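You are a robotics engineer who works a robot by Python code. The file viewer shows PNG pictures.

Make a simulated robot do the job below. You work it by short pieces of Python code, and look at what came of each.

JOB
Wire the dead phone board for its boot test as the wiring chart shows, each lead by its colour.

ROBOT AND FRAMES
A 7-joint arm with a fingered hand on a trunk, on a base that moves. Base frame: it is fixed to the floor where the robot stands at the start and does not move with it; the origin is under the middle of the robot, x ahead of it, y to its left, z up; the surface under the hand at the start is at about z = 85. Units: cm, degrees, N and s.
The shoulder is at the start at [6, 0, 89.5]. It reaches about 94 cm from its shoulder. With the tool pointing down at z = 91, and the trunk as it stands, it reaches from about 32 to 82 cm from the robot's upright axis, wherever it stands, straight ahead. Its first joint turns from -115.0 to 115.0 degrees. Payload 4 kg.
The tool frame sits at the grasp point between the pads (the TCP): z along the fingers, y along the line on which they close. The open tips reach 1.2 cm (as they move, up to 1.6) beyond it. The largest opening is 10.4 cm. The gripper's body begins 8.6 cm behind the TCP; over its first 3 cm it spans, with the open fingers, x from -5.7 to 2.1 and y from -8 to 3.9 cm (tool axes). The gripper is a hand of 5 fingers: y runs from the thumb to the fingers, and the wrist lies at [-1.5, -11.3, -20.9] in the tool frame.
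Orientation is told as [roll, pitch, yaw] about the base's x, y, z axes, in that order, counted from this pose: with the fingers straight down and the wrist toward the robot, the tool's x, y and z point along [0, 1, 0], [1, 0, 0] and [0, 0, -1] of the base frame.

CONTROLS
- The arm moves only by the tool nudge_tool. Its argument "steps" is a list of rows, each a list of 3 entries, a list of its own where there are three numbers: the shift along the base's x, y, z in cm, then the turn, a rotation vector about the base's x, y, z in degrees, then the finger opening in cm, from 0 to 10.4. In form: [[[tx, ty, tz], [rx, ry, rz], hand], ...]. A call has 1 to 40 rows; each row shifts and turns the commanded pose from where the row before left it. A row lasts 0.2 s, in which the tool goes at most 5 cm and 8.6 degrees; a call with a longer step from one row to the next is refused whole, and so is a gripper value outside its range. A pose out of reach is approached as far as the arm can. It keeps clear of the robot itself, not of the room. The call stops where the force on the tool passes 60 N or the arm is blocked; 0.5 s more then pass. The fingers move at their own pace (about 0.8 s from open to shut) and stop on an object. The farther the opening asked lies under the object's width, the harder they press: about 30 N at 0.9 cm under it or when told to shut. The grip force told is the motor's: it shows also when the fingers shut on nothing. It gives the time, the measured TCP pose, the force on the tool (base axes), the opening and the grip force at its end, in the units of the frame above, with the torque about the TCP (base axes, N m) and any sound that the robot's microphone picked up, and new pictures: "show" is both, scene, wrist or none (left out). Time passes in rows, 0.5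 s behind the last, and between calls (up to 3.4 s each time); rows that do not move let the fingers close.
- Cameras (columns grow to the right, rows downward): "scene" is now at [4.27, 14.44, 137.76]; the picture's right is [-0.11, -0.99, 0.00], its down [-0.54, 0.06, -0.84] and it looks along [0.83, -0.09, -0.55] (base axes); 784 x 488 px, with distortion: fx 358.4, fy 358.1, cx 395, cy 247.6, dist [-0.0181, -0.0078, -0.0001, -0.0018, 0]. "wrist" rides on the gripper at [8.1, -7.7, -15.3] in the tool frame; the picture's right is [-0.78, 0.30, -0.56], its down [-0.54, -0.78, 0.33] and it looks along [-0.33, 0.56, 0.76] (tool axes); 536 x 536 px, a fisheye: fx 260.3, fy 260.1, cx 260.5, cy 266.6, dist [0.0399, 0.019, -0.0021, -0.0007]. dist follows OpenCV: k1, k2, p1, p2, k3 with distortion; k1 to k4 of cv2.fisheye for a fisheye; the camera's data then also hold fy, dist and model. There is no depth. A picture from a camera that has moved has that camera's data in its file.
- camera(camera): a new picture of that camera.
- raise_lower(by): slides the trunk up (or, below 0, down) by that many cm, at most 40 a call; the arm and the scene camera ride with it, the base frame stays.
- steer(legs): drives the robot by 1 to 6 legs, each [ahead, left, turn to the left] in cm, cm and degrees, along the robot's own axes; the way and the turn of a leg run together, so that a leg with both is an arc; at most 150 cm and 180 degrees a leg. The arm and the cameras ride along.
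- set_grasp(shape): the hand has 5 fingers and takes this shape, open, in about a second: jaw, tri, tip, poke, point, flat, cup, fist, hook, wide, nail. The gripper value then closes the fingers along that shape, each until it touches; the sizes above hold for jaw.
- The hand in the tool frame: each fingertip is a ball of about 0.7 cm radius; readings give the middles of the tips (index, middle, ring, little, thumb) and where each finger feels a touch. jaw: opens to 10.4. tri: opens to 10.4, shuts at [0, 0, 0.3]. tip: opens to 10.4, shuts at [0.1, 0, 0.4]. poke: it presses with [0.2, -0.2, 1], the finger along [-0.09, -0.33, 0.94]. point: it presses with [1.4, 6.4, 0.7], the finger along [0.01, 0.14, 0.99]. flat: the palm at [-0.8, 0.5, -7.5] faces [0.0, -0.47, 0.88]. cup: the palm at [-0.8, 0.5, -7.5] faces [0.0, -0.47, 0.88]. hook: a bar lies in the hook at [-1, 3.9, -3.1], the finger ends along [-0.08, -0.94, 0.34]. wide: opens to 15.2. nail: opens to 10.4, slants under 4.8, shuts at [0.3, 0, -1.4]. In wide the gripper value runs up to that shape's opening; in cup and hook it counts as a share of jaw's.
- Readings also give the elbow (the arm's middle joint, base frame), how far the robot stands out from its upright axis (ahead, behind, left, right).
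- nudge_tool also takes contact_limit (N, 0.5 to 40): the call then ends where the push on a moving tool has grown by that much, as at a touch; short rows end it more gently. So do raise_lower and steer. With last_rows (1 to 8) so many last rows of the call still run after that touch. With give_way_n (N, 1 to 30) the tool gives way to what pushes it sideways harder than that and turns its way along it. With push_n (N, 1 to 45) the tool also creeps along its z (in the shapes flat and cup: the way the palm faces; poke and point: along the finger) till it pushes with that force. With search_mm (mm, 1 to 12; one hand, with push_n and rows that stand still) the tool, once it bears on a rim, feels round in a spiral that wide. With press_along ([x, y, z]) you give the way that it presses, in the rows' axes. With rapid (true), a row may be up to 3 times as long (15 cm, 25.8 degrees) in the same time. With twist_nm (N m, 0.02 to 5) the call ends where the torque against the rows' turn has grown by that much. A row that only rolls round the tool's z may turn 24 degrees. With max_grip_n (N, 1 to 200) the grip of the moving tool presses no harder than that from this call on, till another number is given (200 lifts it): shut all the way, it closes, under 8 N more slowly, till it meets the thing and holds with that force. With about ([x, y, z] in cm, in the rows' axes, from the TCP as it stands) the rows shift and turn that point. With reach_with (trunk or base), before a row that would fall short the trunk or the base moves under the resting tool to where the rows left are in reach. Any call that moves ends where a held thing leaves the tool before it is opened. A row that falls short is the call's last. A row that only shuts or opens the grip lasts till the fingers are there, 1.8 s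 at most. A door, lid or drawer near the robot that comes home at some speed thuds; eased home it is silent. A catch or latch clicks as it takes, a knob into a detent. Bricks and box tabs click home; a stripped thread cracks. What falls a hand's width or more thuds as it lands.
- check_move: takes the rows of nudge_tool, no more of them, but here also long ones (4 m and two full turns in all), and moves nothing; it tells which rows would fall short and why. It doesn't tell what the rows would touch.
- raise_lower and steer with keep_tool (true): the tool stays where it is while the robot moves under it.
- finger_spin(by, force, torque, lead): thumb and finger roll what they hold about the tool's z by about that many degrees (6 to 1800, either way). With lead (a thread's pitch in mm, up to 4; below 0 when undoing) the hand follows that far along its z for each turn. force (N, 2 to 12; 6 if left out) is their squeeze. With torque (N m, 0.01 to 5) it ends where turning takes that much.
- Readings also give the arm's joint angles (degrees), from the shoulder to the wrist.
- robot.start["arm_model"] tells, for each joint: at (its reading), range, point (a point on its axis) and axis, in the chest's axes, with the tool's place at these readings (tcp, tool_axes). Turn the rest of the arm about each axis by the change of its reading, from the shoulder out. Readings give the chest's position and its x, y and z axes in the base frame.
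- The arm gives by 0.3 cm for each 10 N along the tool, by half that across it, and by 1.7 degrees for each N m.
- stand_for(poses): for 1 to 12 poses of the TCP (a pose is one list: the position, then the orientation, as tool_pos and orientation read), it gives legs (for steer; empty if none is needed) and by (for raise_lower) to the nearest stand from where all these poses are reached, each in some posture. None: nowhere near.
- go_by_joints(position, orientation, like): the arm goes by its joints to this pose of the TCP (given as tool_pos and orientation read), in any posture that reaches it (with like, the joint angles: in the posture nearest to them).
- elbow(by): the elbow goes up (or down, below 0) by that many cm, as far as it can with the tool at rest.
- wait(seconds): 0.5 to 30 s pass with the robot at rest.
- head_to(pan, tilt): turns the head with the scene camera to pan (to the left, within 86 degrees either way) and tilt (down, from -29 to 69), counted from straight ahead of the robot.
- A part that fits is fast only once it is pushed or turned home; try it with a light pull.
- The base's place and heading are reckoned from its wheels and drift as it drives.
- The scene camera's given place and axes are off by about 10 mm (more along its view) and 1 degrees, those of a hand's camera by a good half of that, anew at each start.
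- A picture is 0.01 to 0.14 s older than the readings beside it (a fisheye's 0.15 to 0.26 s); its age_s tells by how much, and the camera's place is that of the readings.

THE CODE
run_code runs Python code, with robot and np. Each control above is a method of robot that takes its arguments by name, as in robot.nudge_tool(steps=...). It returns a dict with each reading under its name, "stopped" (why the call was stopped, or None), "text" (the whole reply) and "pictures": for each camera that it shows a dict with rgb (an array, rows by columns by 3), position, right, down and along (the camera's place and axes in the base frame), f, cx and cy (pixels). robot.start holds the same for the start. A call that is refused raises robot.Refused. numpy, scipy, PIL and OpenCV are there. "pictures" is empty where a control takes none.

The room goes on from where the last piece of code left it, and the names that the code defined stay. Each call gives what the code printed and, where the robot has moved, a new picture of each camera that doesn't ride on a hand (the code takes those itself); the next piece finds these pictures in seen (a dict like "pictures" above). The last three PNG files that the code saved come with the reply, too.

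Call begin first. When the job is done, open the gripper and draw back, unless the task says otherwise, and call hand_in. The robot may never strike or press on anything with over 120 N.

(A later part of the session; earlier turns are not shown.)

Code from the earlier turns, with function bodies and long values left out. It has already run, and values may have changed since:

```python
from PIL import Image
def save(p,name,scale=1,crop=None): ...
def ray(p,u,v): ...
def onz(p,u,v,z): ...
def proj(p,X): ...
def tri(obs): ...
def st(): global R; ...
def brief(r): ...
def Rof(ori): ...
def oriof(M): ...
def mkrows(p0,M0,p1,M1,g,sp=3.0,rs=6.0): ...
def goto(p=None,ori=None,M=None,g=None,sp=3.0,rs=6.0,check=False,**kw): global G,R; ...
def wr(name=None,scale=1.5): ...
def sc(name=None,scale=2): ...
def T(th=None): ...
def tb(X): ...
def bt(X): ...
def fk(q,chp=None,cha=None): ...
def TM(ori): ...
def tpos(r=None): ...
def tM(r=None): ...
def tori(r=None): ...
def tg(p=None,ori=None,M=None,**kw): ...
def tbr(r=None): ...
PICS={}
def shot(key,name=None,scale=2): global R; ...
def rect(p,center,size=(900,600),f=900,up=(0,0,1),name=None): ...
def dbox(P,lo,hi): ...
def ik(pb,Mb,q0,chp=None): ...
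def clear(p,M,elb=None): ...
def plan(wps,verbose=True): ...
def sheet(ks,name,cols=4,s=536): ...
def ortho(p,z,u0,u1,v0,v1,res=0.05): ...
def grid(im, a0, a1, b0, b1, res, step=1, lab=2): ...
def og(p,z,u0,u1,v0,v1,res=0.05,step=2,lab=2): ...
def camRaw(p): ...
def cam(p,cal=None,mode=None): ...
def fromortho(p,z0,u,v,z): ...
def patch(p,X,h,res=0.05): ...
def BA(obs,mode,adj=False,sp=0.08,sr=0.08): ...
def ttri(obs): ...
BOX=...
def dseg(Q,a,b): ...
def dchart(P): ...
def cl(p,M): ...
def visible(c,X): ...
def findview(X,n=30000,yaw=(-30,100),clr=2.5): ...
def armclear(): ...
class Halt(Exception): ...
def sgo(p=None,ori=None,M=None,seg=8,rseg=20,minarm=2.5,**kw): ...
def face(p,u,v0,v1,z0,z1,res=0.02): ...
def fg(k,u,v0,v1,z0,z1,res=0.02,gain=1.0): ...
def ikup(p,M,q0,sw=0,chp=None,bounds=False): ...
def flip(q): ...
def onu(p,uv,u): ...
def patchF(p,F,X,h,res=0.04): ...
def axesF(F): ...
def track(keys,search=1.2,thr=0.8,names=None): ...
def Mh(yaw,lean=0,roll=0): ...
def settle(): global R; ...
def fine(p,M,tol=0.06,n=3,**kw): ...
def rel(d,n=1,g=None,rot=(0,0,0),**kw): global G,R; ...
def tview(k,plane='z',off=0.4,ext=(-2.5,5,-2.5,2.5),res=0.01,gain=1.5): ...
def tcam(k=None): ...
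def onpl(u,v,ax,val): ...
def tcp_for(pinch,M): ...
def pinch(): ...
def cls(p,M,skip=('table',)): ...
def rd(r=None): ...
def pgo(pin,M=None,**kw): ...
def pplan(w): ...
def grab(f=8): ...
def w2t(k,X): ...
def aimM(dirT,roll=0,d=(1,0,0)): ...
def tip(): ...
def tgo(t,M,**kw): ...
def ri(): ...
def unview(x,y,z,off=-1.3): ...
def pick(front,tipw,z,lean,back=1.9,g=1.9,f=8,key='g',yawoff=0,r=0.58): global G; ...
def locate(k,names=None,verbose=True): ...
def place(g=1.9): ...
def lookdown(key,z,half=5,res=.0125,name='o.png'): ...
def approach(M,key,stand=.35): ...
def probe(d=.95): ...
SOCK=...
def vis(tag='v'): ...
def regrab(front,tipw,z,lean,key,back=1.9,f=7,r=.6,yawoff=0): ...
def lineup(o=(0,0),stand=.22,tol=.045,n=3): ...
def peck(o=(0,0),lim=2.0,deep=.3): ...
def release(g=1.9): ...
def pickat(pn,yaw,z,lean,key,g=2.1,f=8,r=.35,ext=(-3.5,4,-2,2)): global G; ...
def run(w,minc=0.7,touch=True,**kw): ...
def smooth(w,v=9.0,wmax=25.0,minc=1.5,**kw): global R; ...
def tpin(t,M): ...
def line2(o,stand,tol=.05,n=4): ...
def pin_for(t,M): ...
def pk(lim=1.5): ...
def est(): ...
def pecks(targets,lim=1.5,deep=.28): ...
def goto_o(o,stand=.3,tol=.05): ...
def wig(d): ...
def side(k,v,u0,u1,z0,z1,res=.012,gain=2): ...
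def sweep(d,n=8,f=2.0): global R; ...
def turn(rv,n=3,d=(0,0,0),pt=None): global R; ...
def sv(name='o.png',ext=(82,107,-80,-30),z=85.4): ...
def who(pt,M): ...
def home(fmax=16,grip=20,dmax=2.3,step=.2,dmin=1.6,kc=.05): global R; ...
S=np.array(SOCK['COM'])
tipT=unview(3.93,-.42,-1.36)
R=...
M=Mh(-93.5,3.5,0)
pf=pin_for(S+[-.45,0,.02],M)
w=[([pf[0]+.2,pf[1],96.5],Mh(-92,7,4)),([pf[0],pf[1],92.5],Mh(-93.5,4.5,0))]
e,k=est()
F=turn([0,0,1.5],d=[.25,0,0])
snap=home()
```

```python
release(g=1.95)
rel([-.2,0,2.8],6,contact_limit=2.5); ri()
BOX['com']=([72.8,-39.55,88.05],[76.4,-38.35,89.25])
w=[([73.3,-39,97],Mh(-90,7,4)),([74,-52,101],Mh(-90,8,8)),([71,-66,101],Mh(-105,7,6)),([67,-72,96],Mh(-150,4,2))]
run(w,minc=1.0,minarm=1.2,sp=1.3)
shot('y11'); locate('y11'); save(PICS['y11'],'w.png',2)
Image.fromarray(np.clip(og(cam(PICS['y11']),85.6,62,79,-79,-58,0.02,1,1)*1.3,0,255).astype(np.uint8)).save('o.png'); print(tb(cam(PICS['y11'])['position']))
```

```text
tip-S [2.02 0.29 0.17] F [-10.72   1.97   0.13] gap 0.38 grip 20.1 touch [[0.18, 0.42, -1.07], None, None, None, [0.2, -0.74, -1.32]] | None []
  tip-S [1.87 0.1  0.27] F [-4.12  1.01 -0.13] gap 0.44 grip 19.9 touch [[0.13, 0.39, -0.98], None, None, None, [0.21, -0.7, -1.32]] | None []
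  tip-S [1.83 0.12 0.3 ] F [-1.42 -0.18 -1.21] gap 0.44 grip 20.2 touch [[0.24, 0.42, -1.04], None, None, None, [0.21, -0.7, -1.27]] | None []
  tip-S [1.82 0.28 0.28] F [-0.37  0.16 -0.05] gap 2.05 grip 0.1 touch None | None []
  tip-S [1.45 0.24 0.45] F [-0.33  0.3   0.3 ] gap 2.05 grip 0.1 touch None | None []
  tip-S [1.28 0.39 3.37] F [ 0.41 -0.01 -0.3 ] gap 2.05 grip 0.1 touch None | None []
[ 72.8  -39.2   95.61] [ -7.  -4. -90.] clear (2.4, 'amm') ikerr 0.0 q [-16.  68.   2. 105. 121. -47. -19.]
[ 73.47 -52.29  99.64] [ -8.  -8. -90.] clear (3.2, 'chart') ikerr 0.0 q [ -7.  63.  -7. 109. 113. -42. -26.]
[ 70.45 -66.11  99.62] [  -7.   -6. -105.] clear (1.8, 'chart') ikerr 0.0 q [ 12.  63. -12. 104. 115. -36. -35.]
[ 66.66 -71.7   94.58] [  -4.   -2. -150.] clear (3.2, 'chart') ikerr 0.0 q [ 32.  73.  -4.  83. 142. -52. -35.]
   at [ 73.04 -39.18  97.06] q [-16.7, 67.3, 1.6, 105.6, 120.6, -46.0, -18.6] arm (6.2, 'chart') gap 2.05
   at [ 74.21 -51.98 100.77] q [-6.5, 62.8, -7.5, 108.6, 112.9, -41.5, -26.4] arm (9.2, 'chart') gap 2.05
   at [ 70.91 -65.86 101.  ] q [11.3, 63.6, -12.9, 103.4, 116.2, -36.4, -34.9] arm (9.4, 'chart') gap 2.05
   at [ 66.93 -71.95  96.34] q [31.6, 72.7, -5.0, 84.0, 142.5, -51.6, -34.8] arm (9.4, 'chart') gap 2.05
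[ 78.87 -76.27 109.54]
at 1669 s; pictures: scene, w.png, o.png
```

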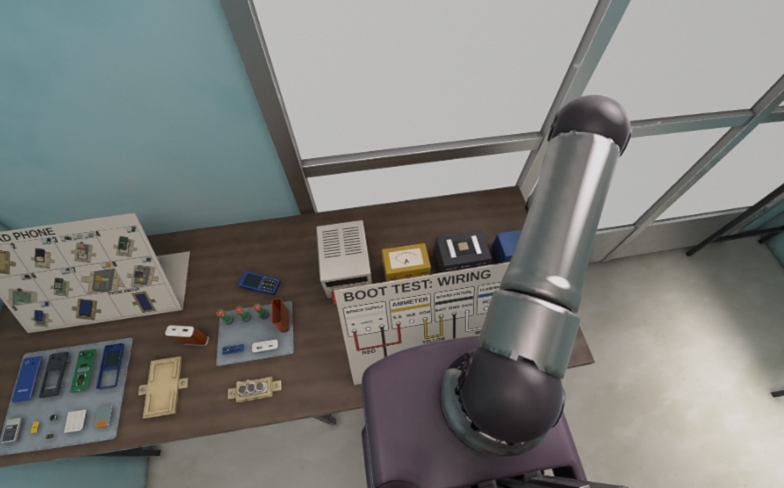

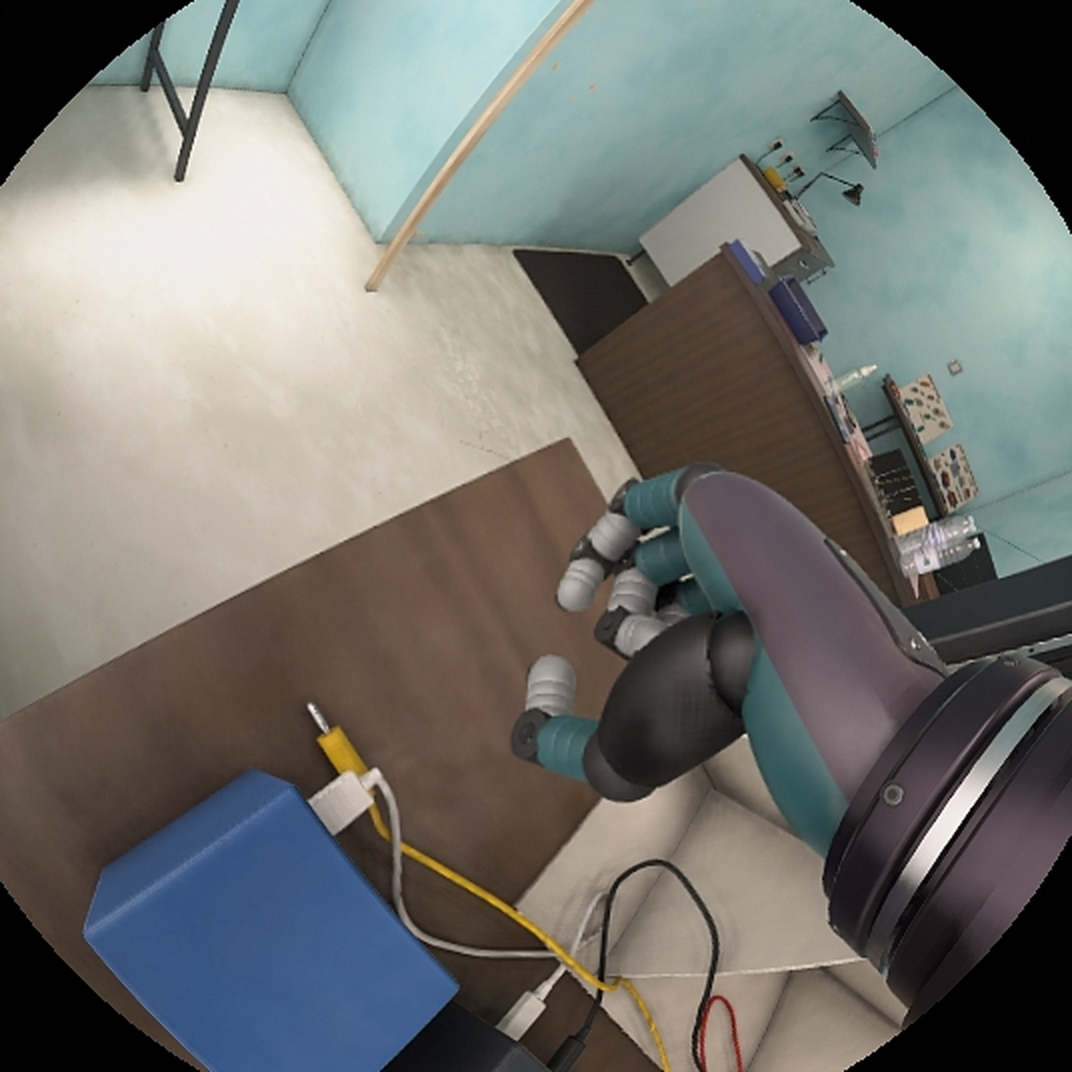

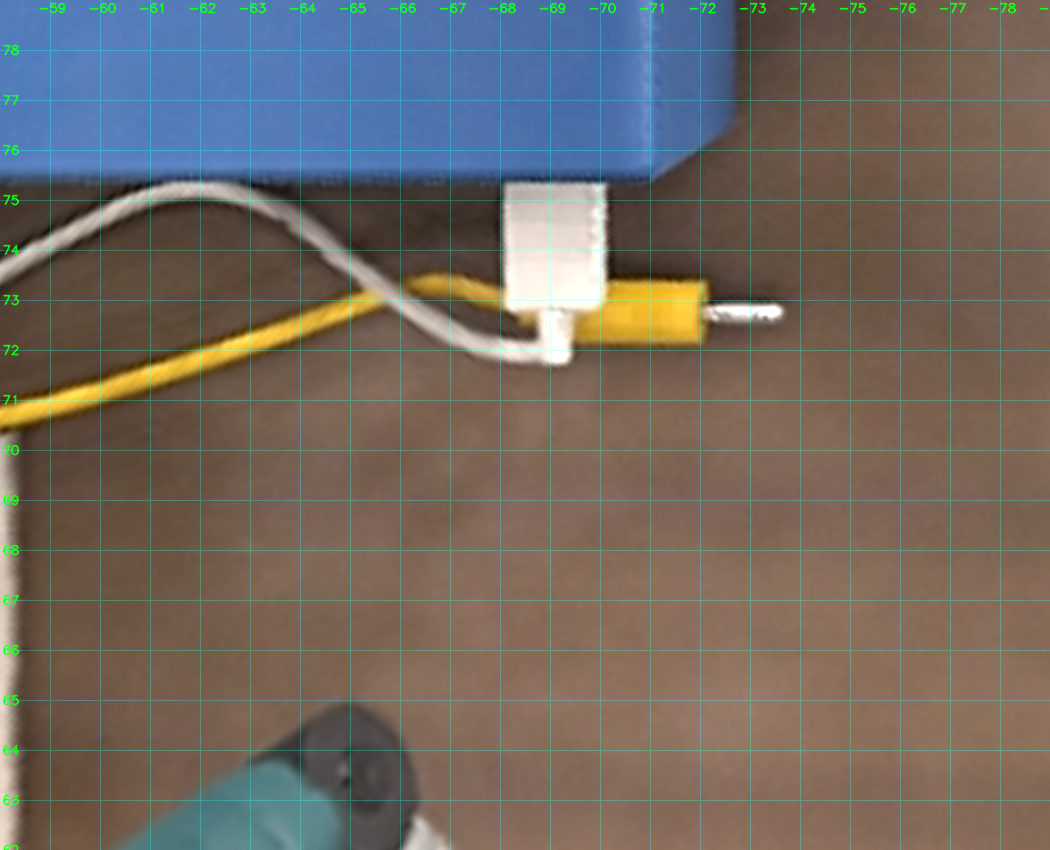

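```python
for yaw,lean in ((-10,-18),(-15,-15),(-20,-12)):
    M=Mh(yaw,lean,0); print(yaw,lean,[{k:round(v,1) for k,v in clear(tcp_for([72.8,-73.0,z],M),M).items() if v<3} for z in (85.75,87,88.6)])
M=Mh(-14,-17,0); G=1.6
w=[([67,-78,97],Mh(-110,0,8)),([67,-80,97],Mh(-55,-8,8)),([71,-76,95],Mh(-14,-17,3)),([72.6,-73.6,91.5],M)]
run(w,minc=1.0,touch=False,sp=1.5)
shot('y12'); locate('y12'); save(PICS['y12'],'w.png',2)
Image.fromarray(np.clip(og(cam(PICS['y12']),85.6,68,78,-78,-66,0.0125,1,1)*1.3,0,255).astype(np.uint8)).save('o.png'); print(tb(cam(PICS['y12'])['position']))
```

```text
-10 -18 [{'fl': 0.4, 'table': -0.4, 'usbA': 2.5}, {'fl': 0.4, 'table': 0.9, 'usbA': 1.9}, {'fl': 0.4, 'table': 2.5, 'usbA': 1.6}]
-15 -15 [{'fl': 0.6, 'table': -0.4, 'usbA': 2.6}, {'fl': 0.6, 'table': 0.9, 'usbA': 1.8}, {'fl': 0.6, 'table': 2.5, 'usbA': 1.5}]
-20 -12 [{'fl': 0.9, 'table': -0.4, 'usbA': 2.5}, {'fl': 0.9, 'table': 0.9, 'usbA': 1.7}, {'fl': 0.9, 'table': 2.5, 'usbA': 1.4}]
[ 66.59 -78.17  95.58] [   0.   -8. -110.] clear (3.9, 'chart') ikerr 0.0 q [ 16.  76. -27.  96. 108. -19. -24.]
[ 67.07 -80.32  95.55] [  8.  -8. -55.] clear (3.2, 'chart') ikerr 0.0 q [ 59.  70.  -4. 103. -21. -40.  20.]
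[ 71.2  -75.94  93.52] [ 17.  -3. -14.] clear (5.0, 'fl') ikerr 0.0 q [ 62.  76.  -5.  83. -91. -44.  56.]
[ 72.72 -73.52  90.02] [ 17.   0. -14.] clear (1.2, 'fl') ikerr 0.0 q [ 58.  80.  -4.  81. -89. -40.  56.]
   at [ 67.02 -78.18  96.85] q [16.3, 76.6, -28.4, 95.6, 109.8, -18.5, -24.7] arm (4.4, 'chart') gap 1.67
pos [ 66.78 -79.35  95.59] ori [  3.9  -7.  -82.4] F [ 0.12 -0.66 -0.7 ] gap 1.67 grip 0.0 q [-9.5, 114.9, -69.1, 104.1, 147.6, 40.0, -35.1] elb [ 69.87 -32.64 122.54] chz 136.88 stop None
time_s: 1674.8
tool_pos: [86.17, -57.72, 95.59]
orientation: [3.9, -7.0, -66.3]
wrist_force: [0.3, -0.6, -0.7]
torque: [0.04, 0.01, 0.02]
finger_gap: 1.67
gripper_force: 0.0
shape: nail
fingertips: [[0.31, 1.53, -1.43], [-0.94, -0.44, -4.66], [-2.54, -0.7, -5.46], [-3.66, -0.84, -6.22], [0.34, -1.6, -1.49]]
joint angles: [-9.5, 114.9, -69.1, 104.1, 147.6, 40.0, -35.1]
elbow: [76.18, -11.98, 122.54
Traceback (most recent call last):
  File "code190", line 5, in <module>
    run(w,minc=1.0,touch=False,sp=1.5)
    ~~~^^^^^^^^^^^^^^^^^^^^^^^^^^^^^^^
  File "code83", line 7, in run
    pgo(p,m,**(dict(kw,contact_limit=3) if touch else kw)); print('   at',pinch(),'q',R['joint angles'],'arm',armclear(),'gap',R['finger_gap'])
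    ~~~^^^^^^^^^^^^^^^^^^^^^^^^^^^^^^^^^^^^^^^^^^^^^^^^^^^
  File "code41", line 4, in pgo
    return sgo(tcp_for(pin,M),M=M,**kw)
  File "code21", line 15, in sgo
    tbr(); print(R['text'][:400]); raise Halt(f'err {err:.1f} rot {re:.1f} arm {armclear()}')
                                   ^^^^^^^^^^^^^^^^^^^^^^^^^^^^^^^^^^^^^^^^^^^^^^^^^^^^^^^^^^
Halt: err 0.1 rot 0.1 arm (1.1, 'chart')
at 1675 s; pictures: scene
```

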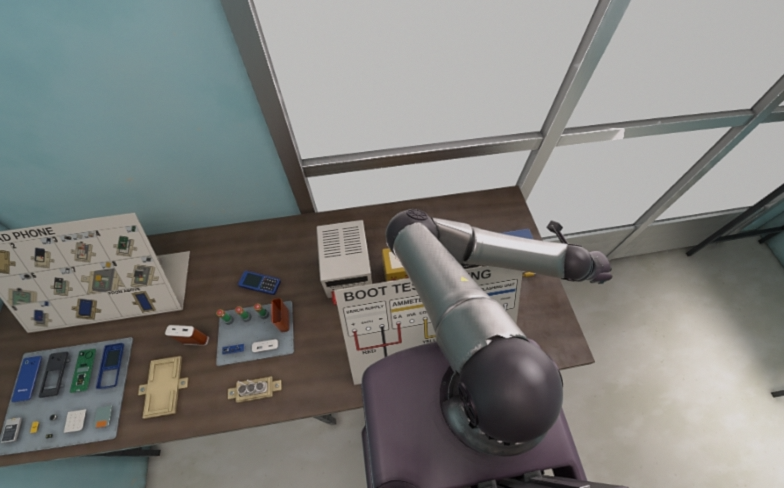

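```python
for i in range(5):
    R=robot.elbow(by=8); print(R['joint angles'],pinch(),tb(R['elbow']),armclear(),R['stopped'])
    if abs(R['joint angles'][2])<8 or R['stopped']: break
```

```text
[-2.5, 101.3, -59.0, 104.0, 154.7, 32.3, -58.2] [ 67.06 -79.04  96.9 ] [ 72.96 -36.62 130.36] (2.4, 'chart') None
[3.8, 93.5, -51.1, 103.3, 164.4, 28.3, -78.2] [ 67.09 -79.04  96.86] [ 73.48 -40.27 135.5 ] (3.5, 'chart') None
[3.8, 93.4, -51.1, 103.3, 164.3, 28.4, -78.1] [ 67.07 -79.04  96.88] [ 73.48 -40.27 135.5 ] (3.5, 'chart') None
[3.7, 93.4, -51.1, 103.3, 164.3, 28.4, -78.1] [ 67.08 -79.05  96.89] [ 73.21 -40.23 135.64] (3.6, 'chart') None
[3.7, 93.4, -51.1, 103.3, 164.3, 28.4, -78.1] [ 67.08 -79.05  96.89] [ 73.21 -40.23 135.64] (3.6, 'chart') None
at 1678 s; pictures: scene
```

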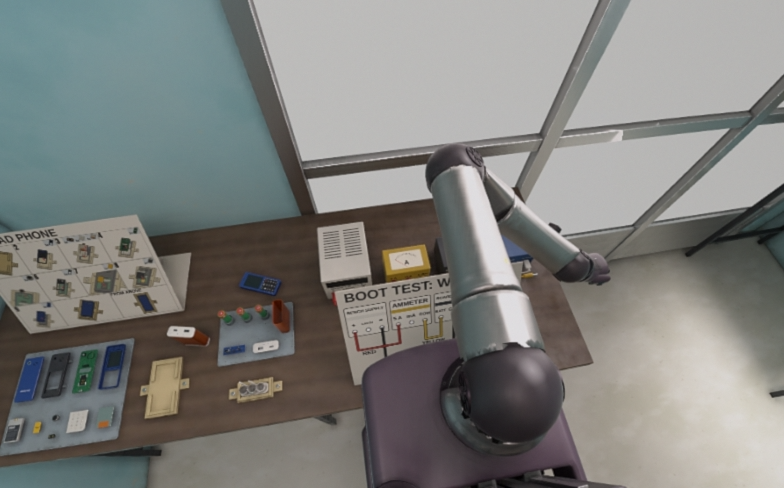

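```python
M0=tM(); print(tori())
res=pplan([([68,-79,110],M0)])
if res[0][0]>1.5: run([([68,-79,110],M0)],minc=1.5,touch=False,sp=1.5,seg=5)
print('---'); pplan([([68,-79,110],Mh(-100,3,18)),([68,-79,110],Mh(-115,6,28))])
print('---'); pplan([([68,-79,110],Mh(-82,3,22)),([68,-79,110],Mh(-82,6,38))])
```

```text
[  4.   -7.  -82.6]
[ 67.81 -79.31 108.55] [  4.  -7. -83.] clear (6.1, 'chart') ikerr 0.0 q [  4.  69. -54. 113. 146.  22. -79.]
[ 67.81 -79.31 108.55] [  4.  -7. -83.] clear (6.1, 'chart') ikerr 0.0 q [  4.  69. -54. 113. 146.  22. -79.]
   at [ 68.04 -79.24 109.89] q [0.8, 72.1, -60.2, 113.1, 136.4, 25.7, -66.8] arm (14.7, 'chart') gap 1.67
---
[ 67.51 -79.46 108.67] [  -3.  -18. -100.] clear (10.2, 'chart') ikerr 0.0 q [ -5.  72. -54. 107. 143.  -9. -60.]
[ 67.25 -79.48 108.8 ] [  -6.  -28. -115.] clear (9.9, 'chart') ikerr 0.0 q [ -4.  76. -49.  96. 151. -36. -59.]
---
[ 67.69 -79.68 108.71] [ -3. -22. -82.] clear (8.6, 'chart') ikerr 0.0 q [-14.  91. -67. 115. 155.  20. -66.]
[ 67.66 -80.   108.95] [ -6. -38. -82.] clear (3.0, 'chart') ikerr 0.0 q [-26. 112. -70. 114. 164.  10. -52.]
at 1682 s; pictures: scene
```

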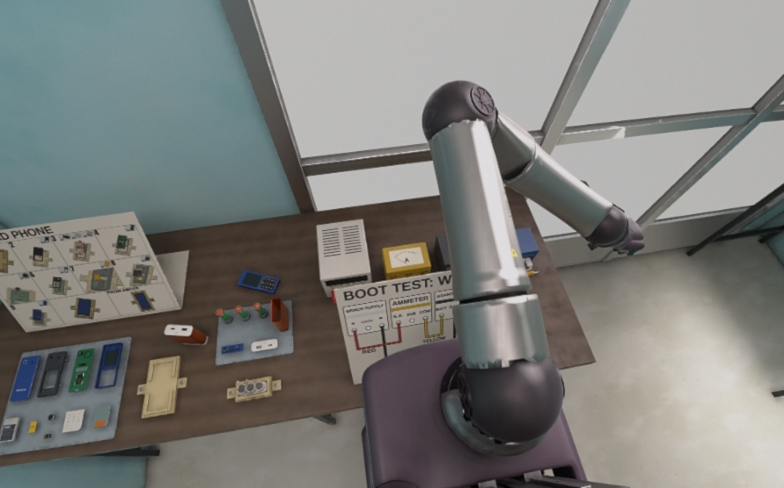

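```python
run([([68,-79,110],Mh(-100,3,16)),([68,-79,110],Mh(-115,6,26))],minc=3,touch=False,rs=3,rseg=10,minarm=5)
if R['joint angles'][5]<-15:
    for i in range(4):
        R=robot.elbow(by=8); print(R['joint angles'],pinch(),tb(R['elbow']),armclear(),R['stopped'])
        if abs(R['joint angles'][2])<8 or R['stopped']: break
```

```text
[ 67.52 -79.41 108.65] [  -3.  -16. -100.] clear (10.8, 'chart') ikerr 0.0 q [ -3.  69. -52. 107. 142.  -9. -62.]
[ 67.27 -79.44 108.78] [  -6.  -26. -115.] clear (10.4, 'chart') ikerr 0.0 q [ -3.  74. -47.  96. 150. -35. -59.]
   at [ 67.96 -78.91 110.14] q [-2.2, 68.9, -51.1, 107.1, 136.8, -9.2, -57.4] arm (12.9, 'chart') gap 1.67
   at [ 67.84 -79.   110.09] q [1.0, 70.1, -42.3, 96.4, 140.1, -37.8, -52.9] arm (12.4, 'chart') gap 1.67
[22.3, 59.9, -13.3, 96.2, 108.6, -56.0, -36.2] [ 67.96 -79.06 110.2 ] [ 66.28 -49.52 154.15] (12.9, 'chart') None
[22.3, 59.9, -13.3, 96.3, 108.6, -55.9, -36.2] [ 67.92 -79.07 110.19] [ 66.24 -49.32 153.75] (12.9, 'chart') None
[22.3, 59.9, -13.4, 96.3, 108.6, -55.9, -36.2] [ 67.92 -79.06 110.19] [ 66.24 -49.32 153.75] (12.9, 'chart') None
[22.3, 59.9, -13.4, 96.3, 108.6, -55.9, -36.2] [ 67.92 -79.06 110.18] [ 66.24 -49.32 153.75] (12.9, 'chart') None
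at 1691 s; pictures: scene
```

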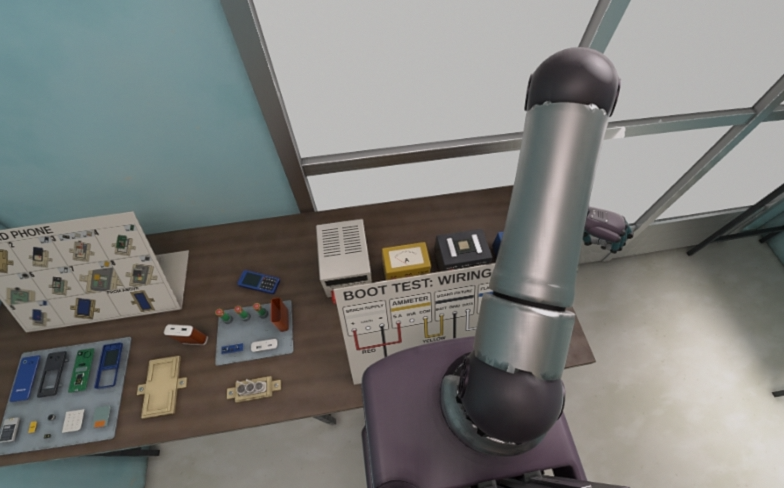

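```python
M=Mh(-16,-15,0)
w=[([68,-79,110],Mh(-80,3,27)),([68,-79,110],Mh(-45,-3,24)),([69,-78,106],Mh(-16,-12,14)),([71,-76,96],Mh(-16,-15,4)),([72.6,-73.8,91.5],M)]
run(w,minc=1.0,touch=False,sp=1.5,rs=4,rseg=15,minarm=4)
shot('y12'); locate('y12'); save(PICS['y12'],'w.png',2)
Image.fromarray(np.clip(og(cam(PICS['y12']),85.6,68,78,-78,-66,0.0125,1,1)*1.3,0,255).astype(np.uint8)).save('o.png'); print(tb(cam(PICS['y12'])['position']))
```

```text
[ 67.73 -79.8  108.77] [ -3. -27. -80.] clear (7.0, 'chart') ikerr 0.0 q [ 26.  56. -17. 117.  45. -49.   1.]
[ 68.31 -79.67 108.7 ] [  3. -24. -45.] clear (8.0, 'chart') ikerr 0.0 q [ 49.  54. -16. 118. -25. -57.  21.]
[ 69.43 -78.15 104.58] [ 12. -14. -16.] clear (9.6, 'chart') ikerr 0.0 q [ 55.  63. -20.  97. -76. -61.  46.]
[ 71.21 -76.    94.52] [ 15.  -4. -16.] clear (5.7, 'fl') ikerr 0.0 q [ 51.  75. -18.  87. -76. -53.  53.]
[ 72.71 -73.77  90.01] [ 15.   0. -16.] clear (1.5, 'fl') ikerr 0.0 q [ 48.  81. -17.  84. -75. -48.  55.]
   at [ 68.23 -78.98 109.98] q [22.0, 57.0, -21.1, 116.5, 44.7, -45.4, 4.5] arm (10.1, 'chart') gap 1.67
   at [ 67.94 -78.92 110.14] q [45.6, 55.0, -19.8, 118.0, -24.7, -58.7, 24.0] arm (17.1, 'chart') gap 1.67
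   at [ 68.9  -78.09 106.1 ] q [54.0, 64.1, -21.5, 96.7, -74.3, -62.2, 46.1] arm (22.7, 'chart') gap 1.67
   at [ 71.2  -76.05  96.04] q [50.0, 76.8, -19.8, 86.5, -74.9, -54.0, 53.7] arm (16.9, 'chart') gap 1.67
   at [ 72.78 -73.64  91.58] q [46.7, 81.8, -18.3, 83.3, -73.2, -49.0, 55.1] arm (13.0, 'chart') gap 1.67
  loc y12 10 adj [-0.   -0.04 -0.03] [-0.03 -0.05  0.03] res 0.07
[ 66.71 -66.74 107.57]
at 1708 s; pictures: scene, w.png, o.png
```

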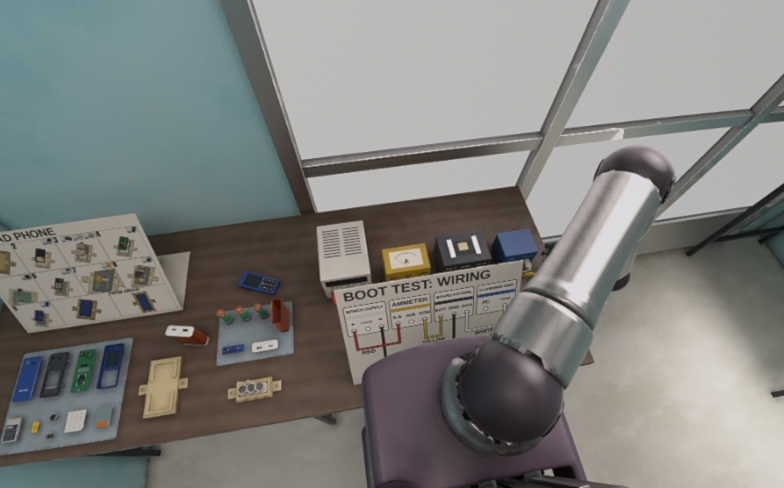

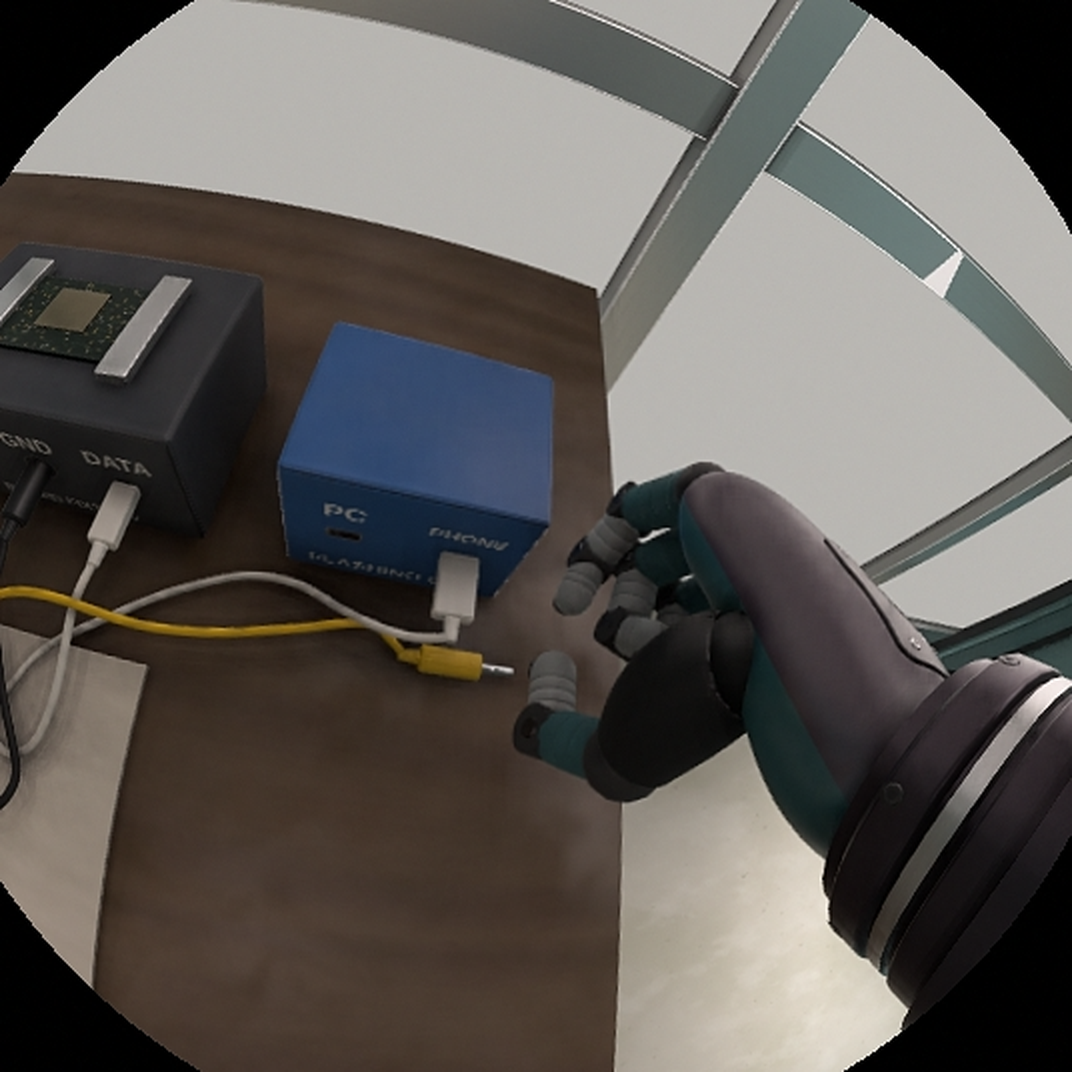

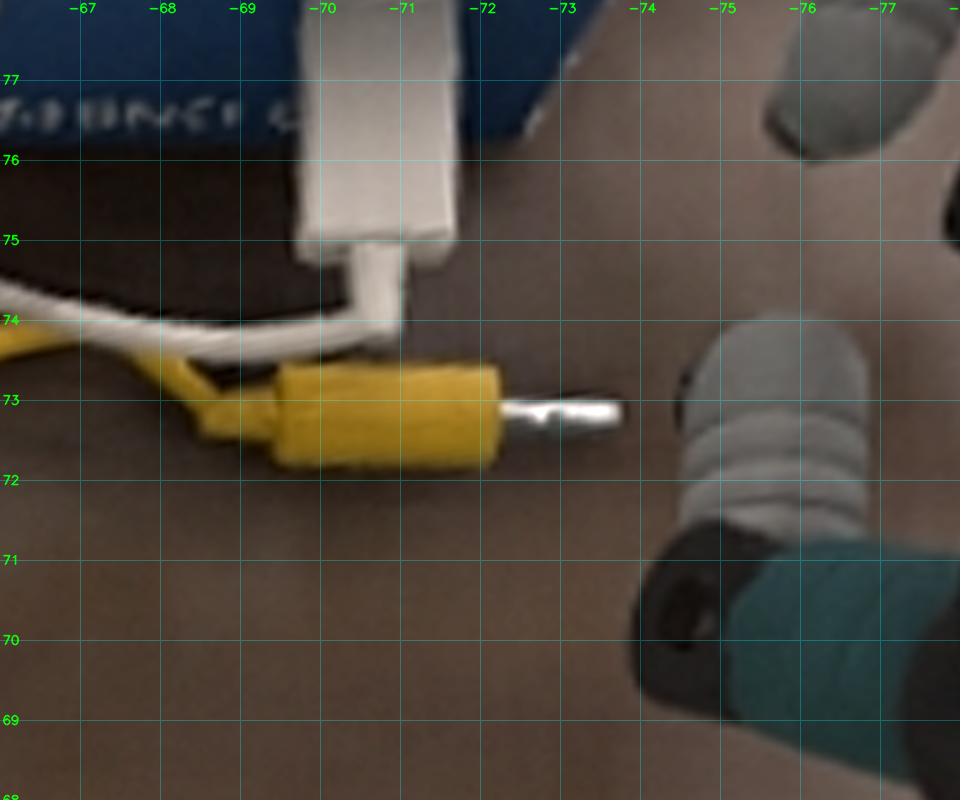

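```python
pn=np.array([72.78,-73.15])
tg(tcp_for([pn[0],pn[1]-.3,88.5],M),M=M,sp=.5,contact_limit=2); settle(); rd(); assert not R['stopped']
tg(tcp_for([*pn,86.7],M),M=M,sp=.4,contact_limit=2); settle(); rd()
e=np.r_[pn-pinch()[:2],0]; rel(e*.6,1); shot('y13')
rel([0,0,-1.2],12,contact_limit=2); rd()
rel([0,0,0],7,g=0,max_grip_n=6); rd(); shot('y14')
Image.fromarray(np.vstack([tview(k_,off=-1.3,ext=(-2.5,6,-2,2),gain=1.3) for k_ in ['y13','y14']])).save('t.png')
```

```text
pinch [ 72.49 -73.58  88.21] F [ 0.05  0.32 -0.28] gap 1.67 grip 0.1 tips [0.31, 1.53, -1.43] [0.34, -1.6, -1.49] touch None | None 
  pinch [ 72.79 -73.19  86.78] F [-0.04 -0.27 -0.19] gap 1.67 grip 0.0 tips [0.31, 1.53, -1.43] [0.34, -1.6, -1.49] touch None | None 
  pinch [ 72.77 -73.22  85.86] F [ 0.5   0.27 -0.1 ] gap 1.67 grip 0.1 tips [0.31, 1.53, -1.43] [0.34, -1.6, -1.49] touch [None, None, None, None, [-0.23, -1.81, -0.72]] | None 
  pinch [ 72.72 -73.14  85.9 ] F [0.15 0.07 0.68] gap 0.0 grip 3.8 tips [0.36, 0.52, -1.45] [0.1, -0.97, -1.49] touch [[0.17, 0.14, -1.18], None, None, None, [0.31, -0.41, -1.27]] | None
at 1718 s; pictures: scene, t.png
```

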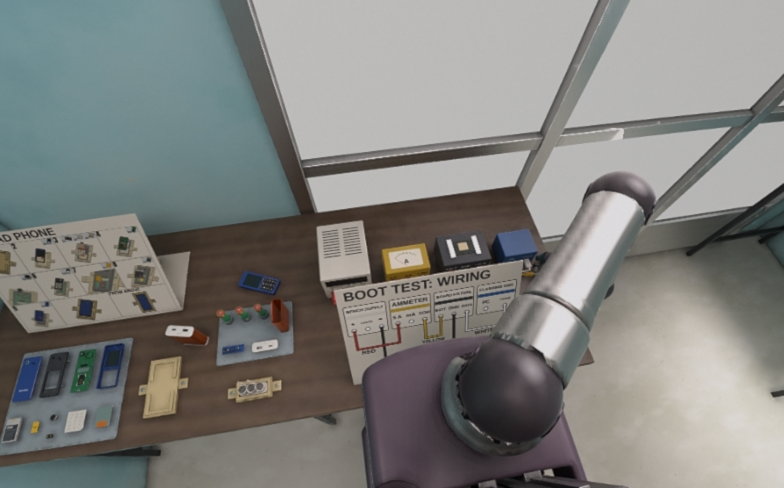

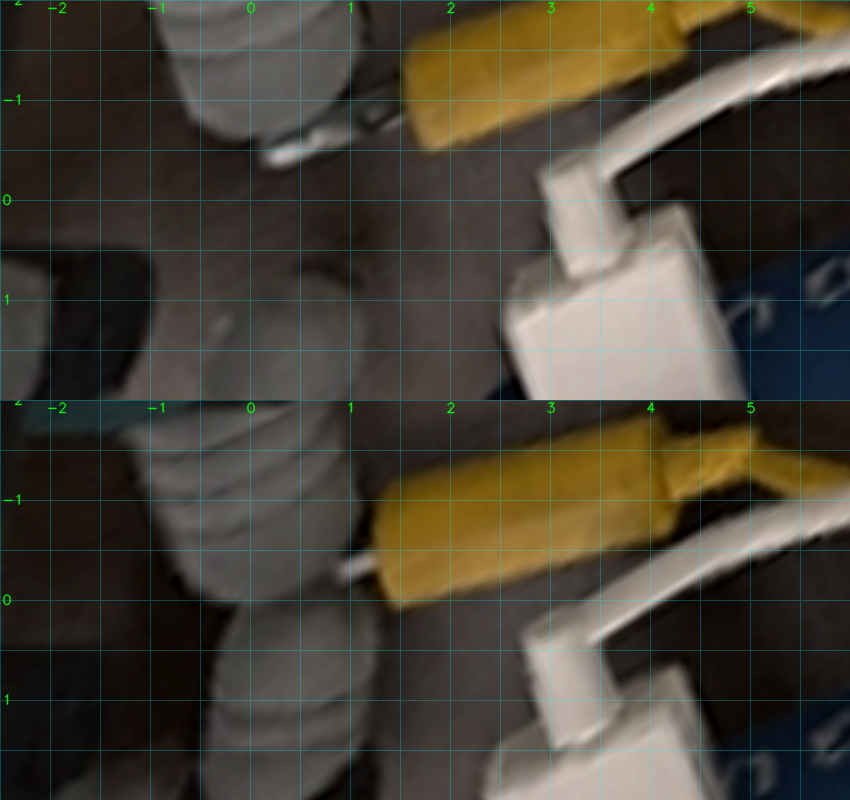

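```python
rel([-2.5,0,.25],8); rd(); shot('y15')
tg(tcp_for([65.5,-72.6,86.1],Mh(-6,-12,0)),M=Mh(-6,-12,0),sp=.4,rs=1.5); settle(); rd(); shot('y16'); locate('y16')
Image.fromarray(np.vstack([tview(k_,off=-1.3,ext=(-2.5,6,-2,2),gain=1.3) for k_ in ['y15','y16']])).save('t.png'); save(PICS['y16'],'w.png',2)
```

```text
pinch [ 70.29 -73.3   86.11] F [-0.31  0.72 -0.8 ] gap 0.0 grip 5.4 tips [0.41, 0.38, -1.4] [0.26, -0.86, -1.47] touch [[0.25, -0.04, -1.19], None, None, None, [0.31, -0.4, -1.23]] | None 
  pinch [ 65.58 -72.4   86.02] F [-0.26 -0.08  0.65] gap 0.0 grip 4.9 tips [0.41, 0.38, -1.4] [0.34, -0.89, -1.63] touch [[0.28, -0.08, -1.12], None, None, None, [0.38, -0.38, -1.12]] | None 
  loc y16 10 adj [ 0.13 -0.01 -0.04] [ 0.09 -0.02  0.03] res 0.14
at 1725 s; pictures: scene, t.png, w.png
```

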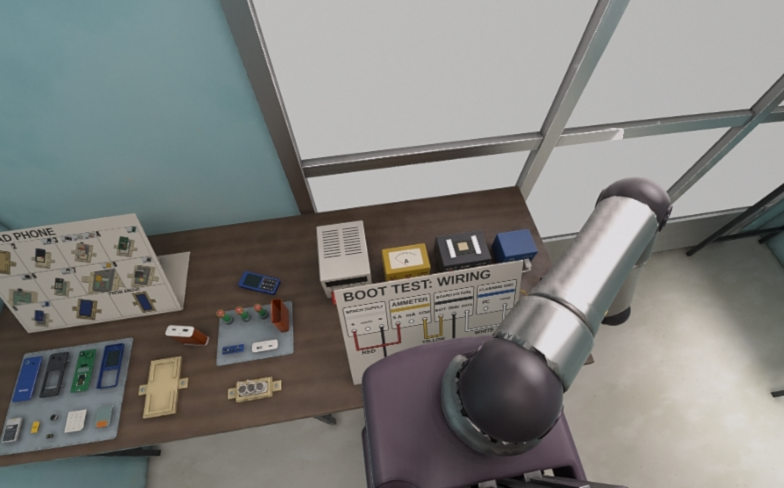

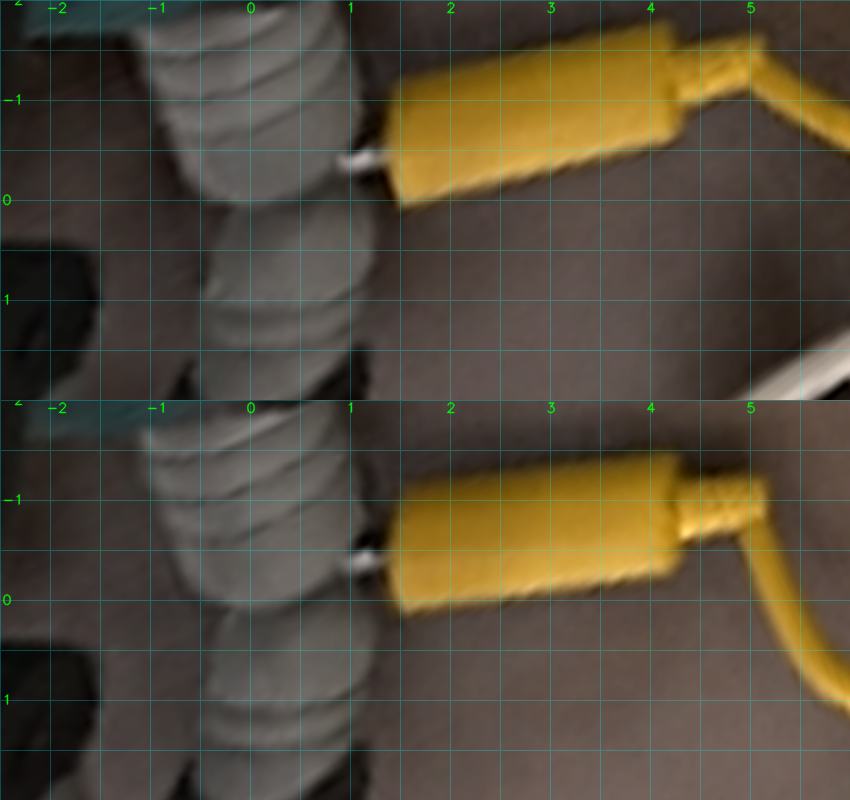

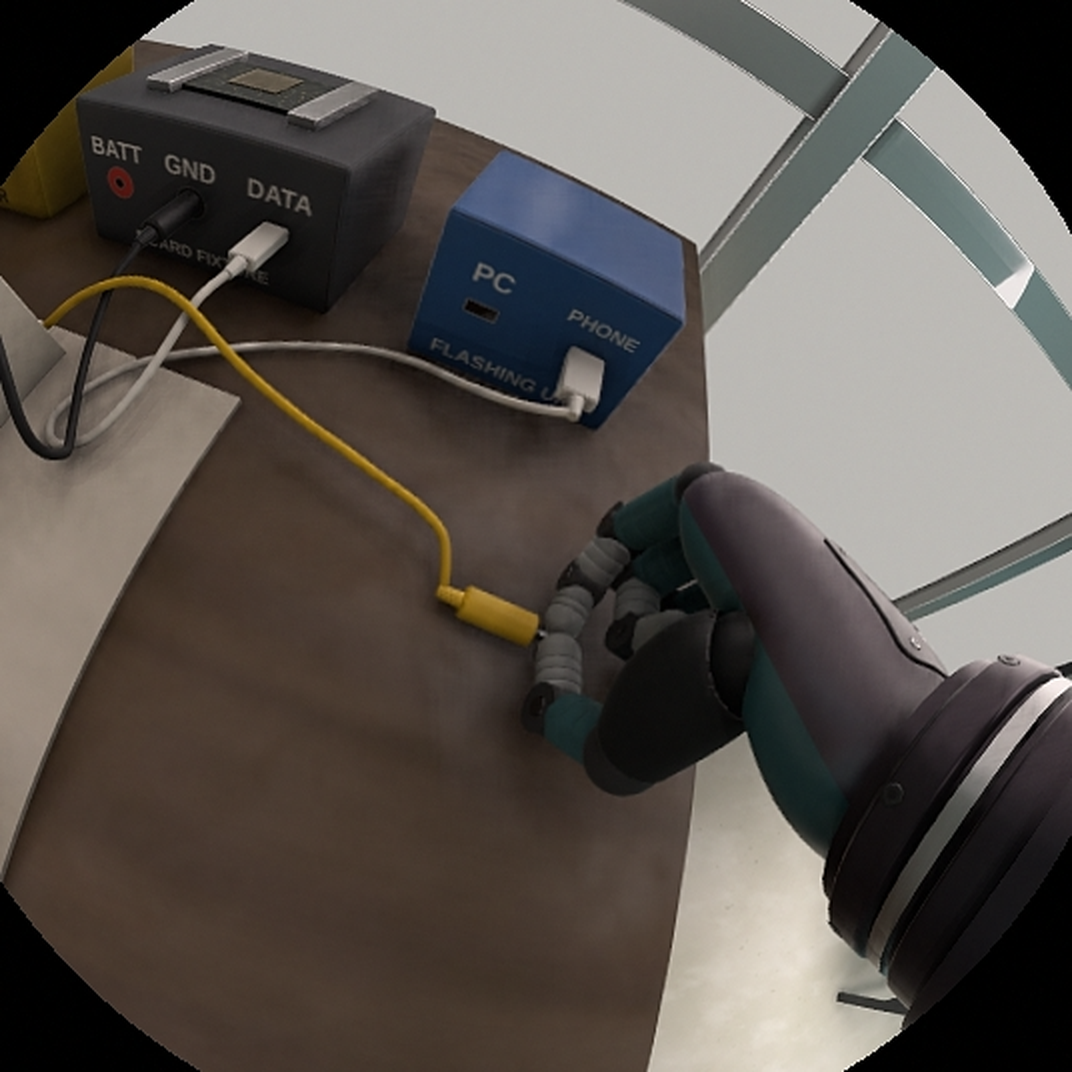

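```python
rel([-1.6,.7,0],6); rel([0,0,-.4],6,contact_limit=1.5); rd()
rel([0,0,0],6,g=2.0); shot('y17'); rel([0,-.5,3],6); robot.wait(seconds=2); shot('y18'); locate('y18')
Image.fromarray(np.hstack([np.clip(og(cam(PICS[k]),85.6,58,74,-76,-62,0.02,1,1)*1.3,0,255).astype(np.uint8) for k in ('y17','y18')])).save('o.png')
```

```text
pinch [ 63.92 -71.77  86.05] F [ 0.44 -0.65  1.2 ] gap 0.0 grip 5.3 tips [0.41, 0.38, -1.4] [0.34, -0.89, -1.63] touch [[0.36, -0.04, -0.99], None, None, None, [0.38, -0.41, -1.07]] | stopped in row 6: the force on the tool changed by as much as was asked; the commanded pose now lies on the row's line, as far along as the tool got 
  loc y18 11 adj [ 0.14 -0.07  0.02] [ 0.03 -0.02  0.03] res 0.07
at 1735 s; pictures: scene, o.png
```

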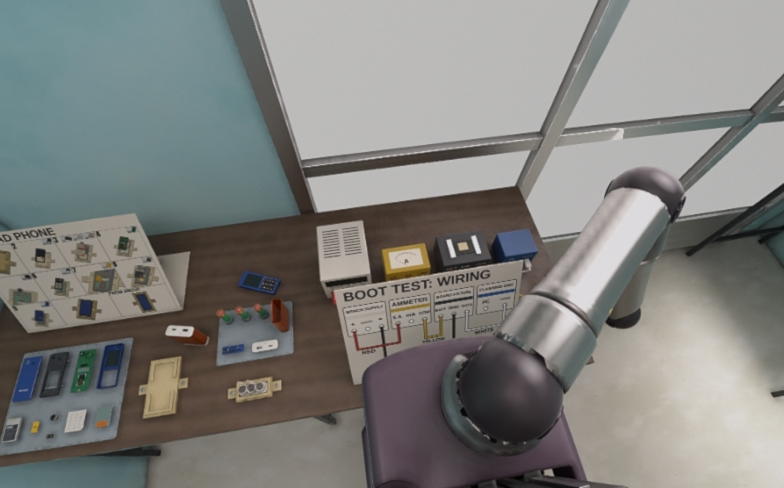

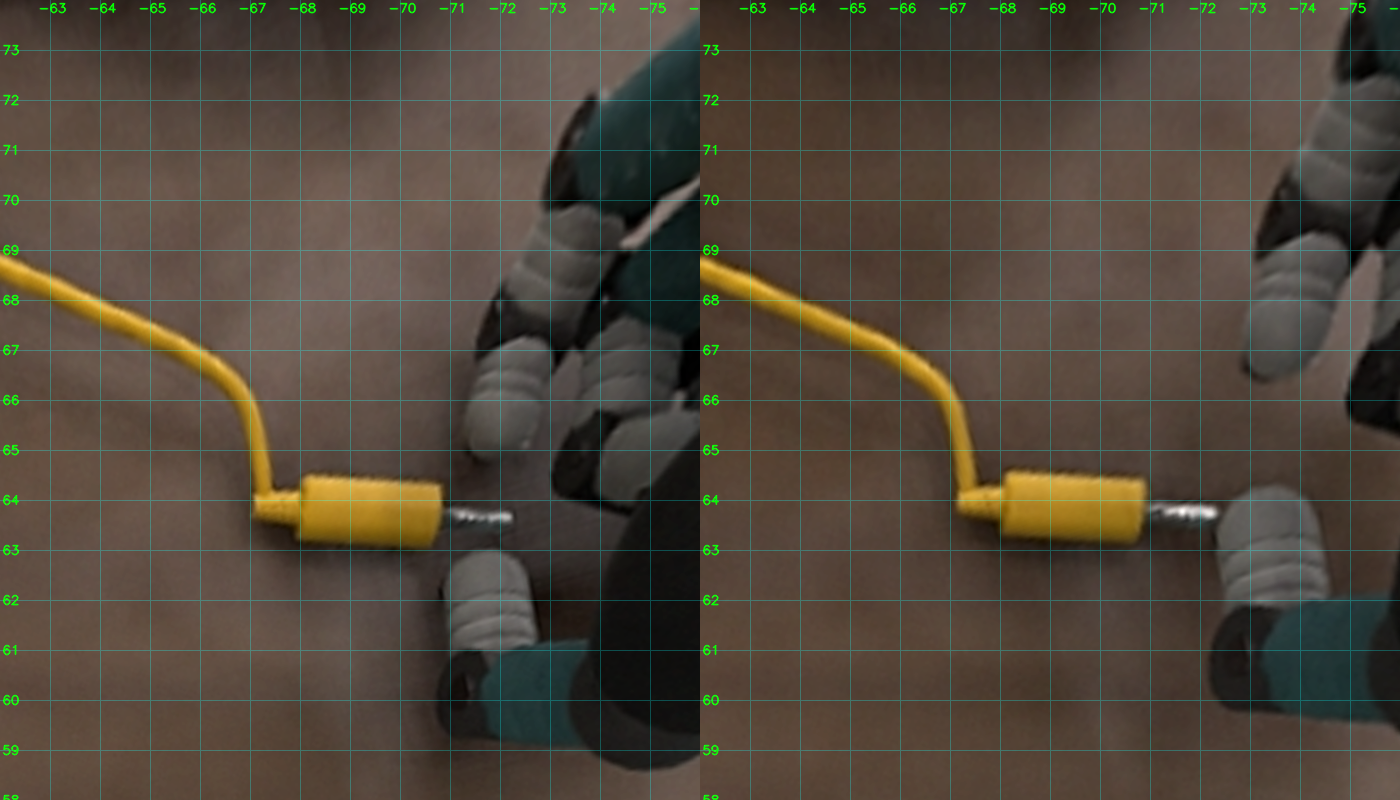

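```python
G=2.05; print(R['joint angles'])
w=[([63,-76,99],Mh(-10,-6,10)),([61,-78,103],Mh(-50,2,20)),([61,-78,103],Mh(-95,6,22)),([62,-75,100],Mh(-140,6,12)),([63.8,-69.5,94],Mh(-183,4,2)),([63.9,-69.2,89.5],Mh(-183,4,0))]
run(w,minc=1.5,touch=False,sp=1.6,rs=4,rseg=15,minarm=3.5)
lookdown('y19',85.6)
```

```text
[51.5, 85.9, -22.5, 86.8, -75.8, -57.4, 40.1]
[ 63.32 -76.24  97.56] [  6. -10. -10.] clear (6.1, 'table') ikerr 0.0 q [ 55.  72. -24.  98. -71. -64.  31.]
[ 61.09 -78.69 101.68] [ -2. -20. -50.] clear (5.1, 'chart') ikerr 0.0 q [ 50.  67. -18. 119. -15. -65.  15.]
[ 60.47 -78.58 101.73] [ -6. -22. -95.] clear (2.2, 'chart') ikerr 0.0 q [ 35.  65.  -8. 113.  61. -53.  -4.]
[ 61.39 -74.88  98.64] [  -6.  -12. -140.] clear (2.0, 'chart') ikerr 0.0 q [ 45.  69.   9.  91. 113. -64. -27.]
[ 63.67 -69.06  92.58] [ -4.  -2. 177.] clear (5.8, 'chart') ikerr 0.0 q [ 51.  79.  17.  78. 138. -68. -10.]
[ 63.82 -68.77  88.08] [ -4.   0. 177.] clear (3.4, 'table') ikerr 0.0 q [ 51.  85.  16.  74. 137. -64. -10.]
   at [ 62.97 -75.92  98.87] q [55.6, 72.7, -24.1, 98.2, -71.2, -64.2, 30.8] arm (21.1, 'chart') gap 1.98
   at [ 60.97 -78.15 103.2 ] q [52.2, 65.8, -16.4, 118.9, -16.6, -64.1, 13.8] arm (15.9, 'chart') gap 1.98
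   at [ 60.98 -77.98 103.  ] q [34.2, 65.5, -8.4, 112.8, 60.9, -51.7, -3.9] arm (5.3, 'chart') gap 1.98
   at [ 62.05 -75.   100.01] q [42.5, 69.1, 6.1, 91.0, 116.0, -61.6, -28.1] arm (8.4, 'chart') gap 1.98
   at [ 63.81 -69.76  94.14] q [50.2, 78.3, 14.6, 77.6, 140.6, -66.8, -12.2] arm (10.2, 'chart') gap 1.98
   at [ 63.85 -69.12  89.53] q [50.0, 84.2, 14.3, 74.5, 139.2, -62.5, -10.8] arm (7.9, 'chart') gap 1.98
  loc y19 3 adj [ 0.01 -0.18  0.03] [ 0.13  0.06 -0.04] res 0.18
at 1756 s; pictures: scene, o.png
```

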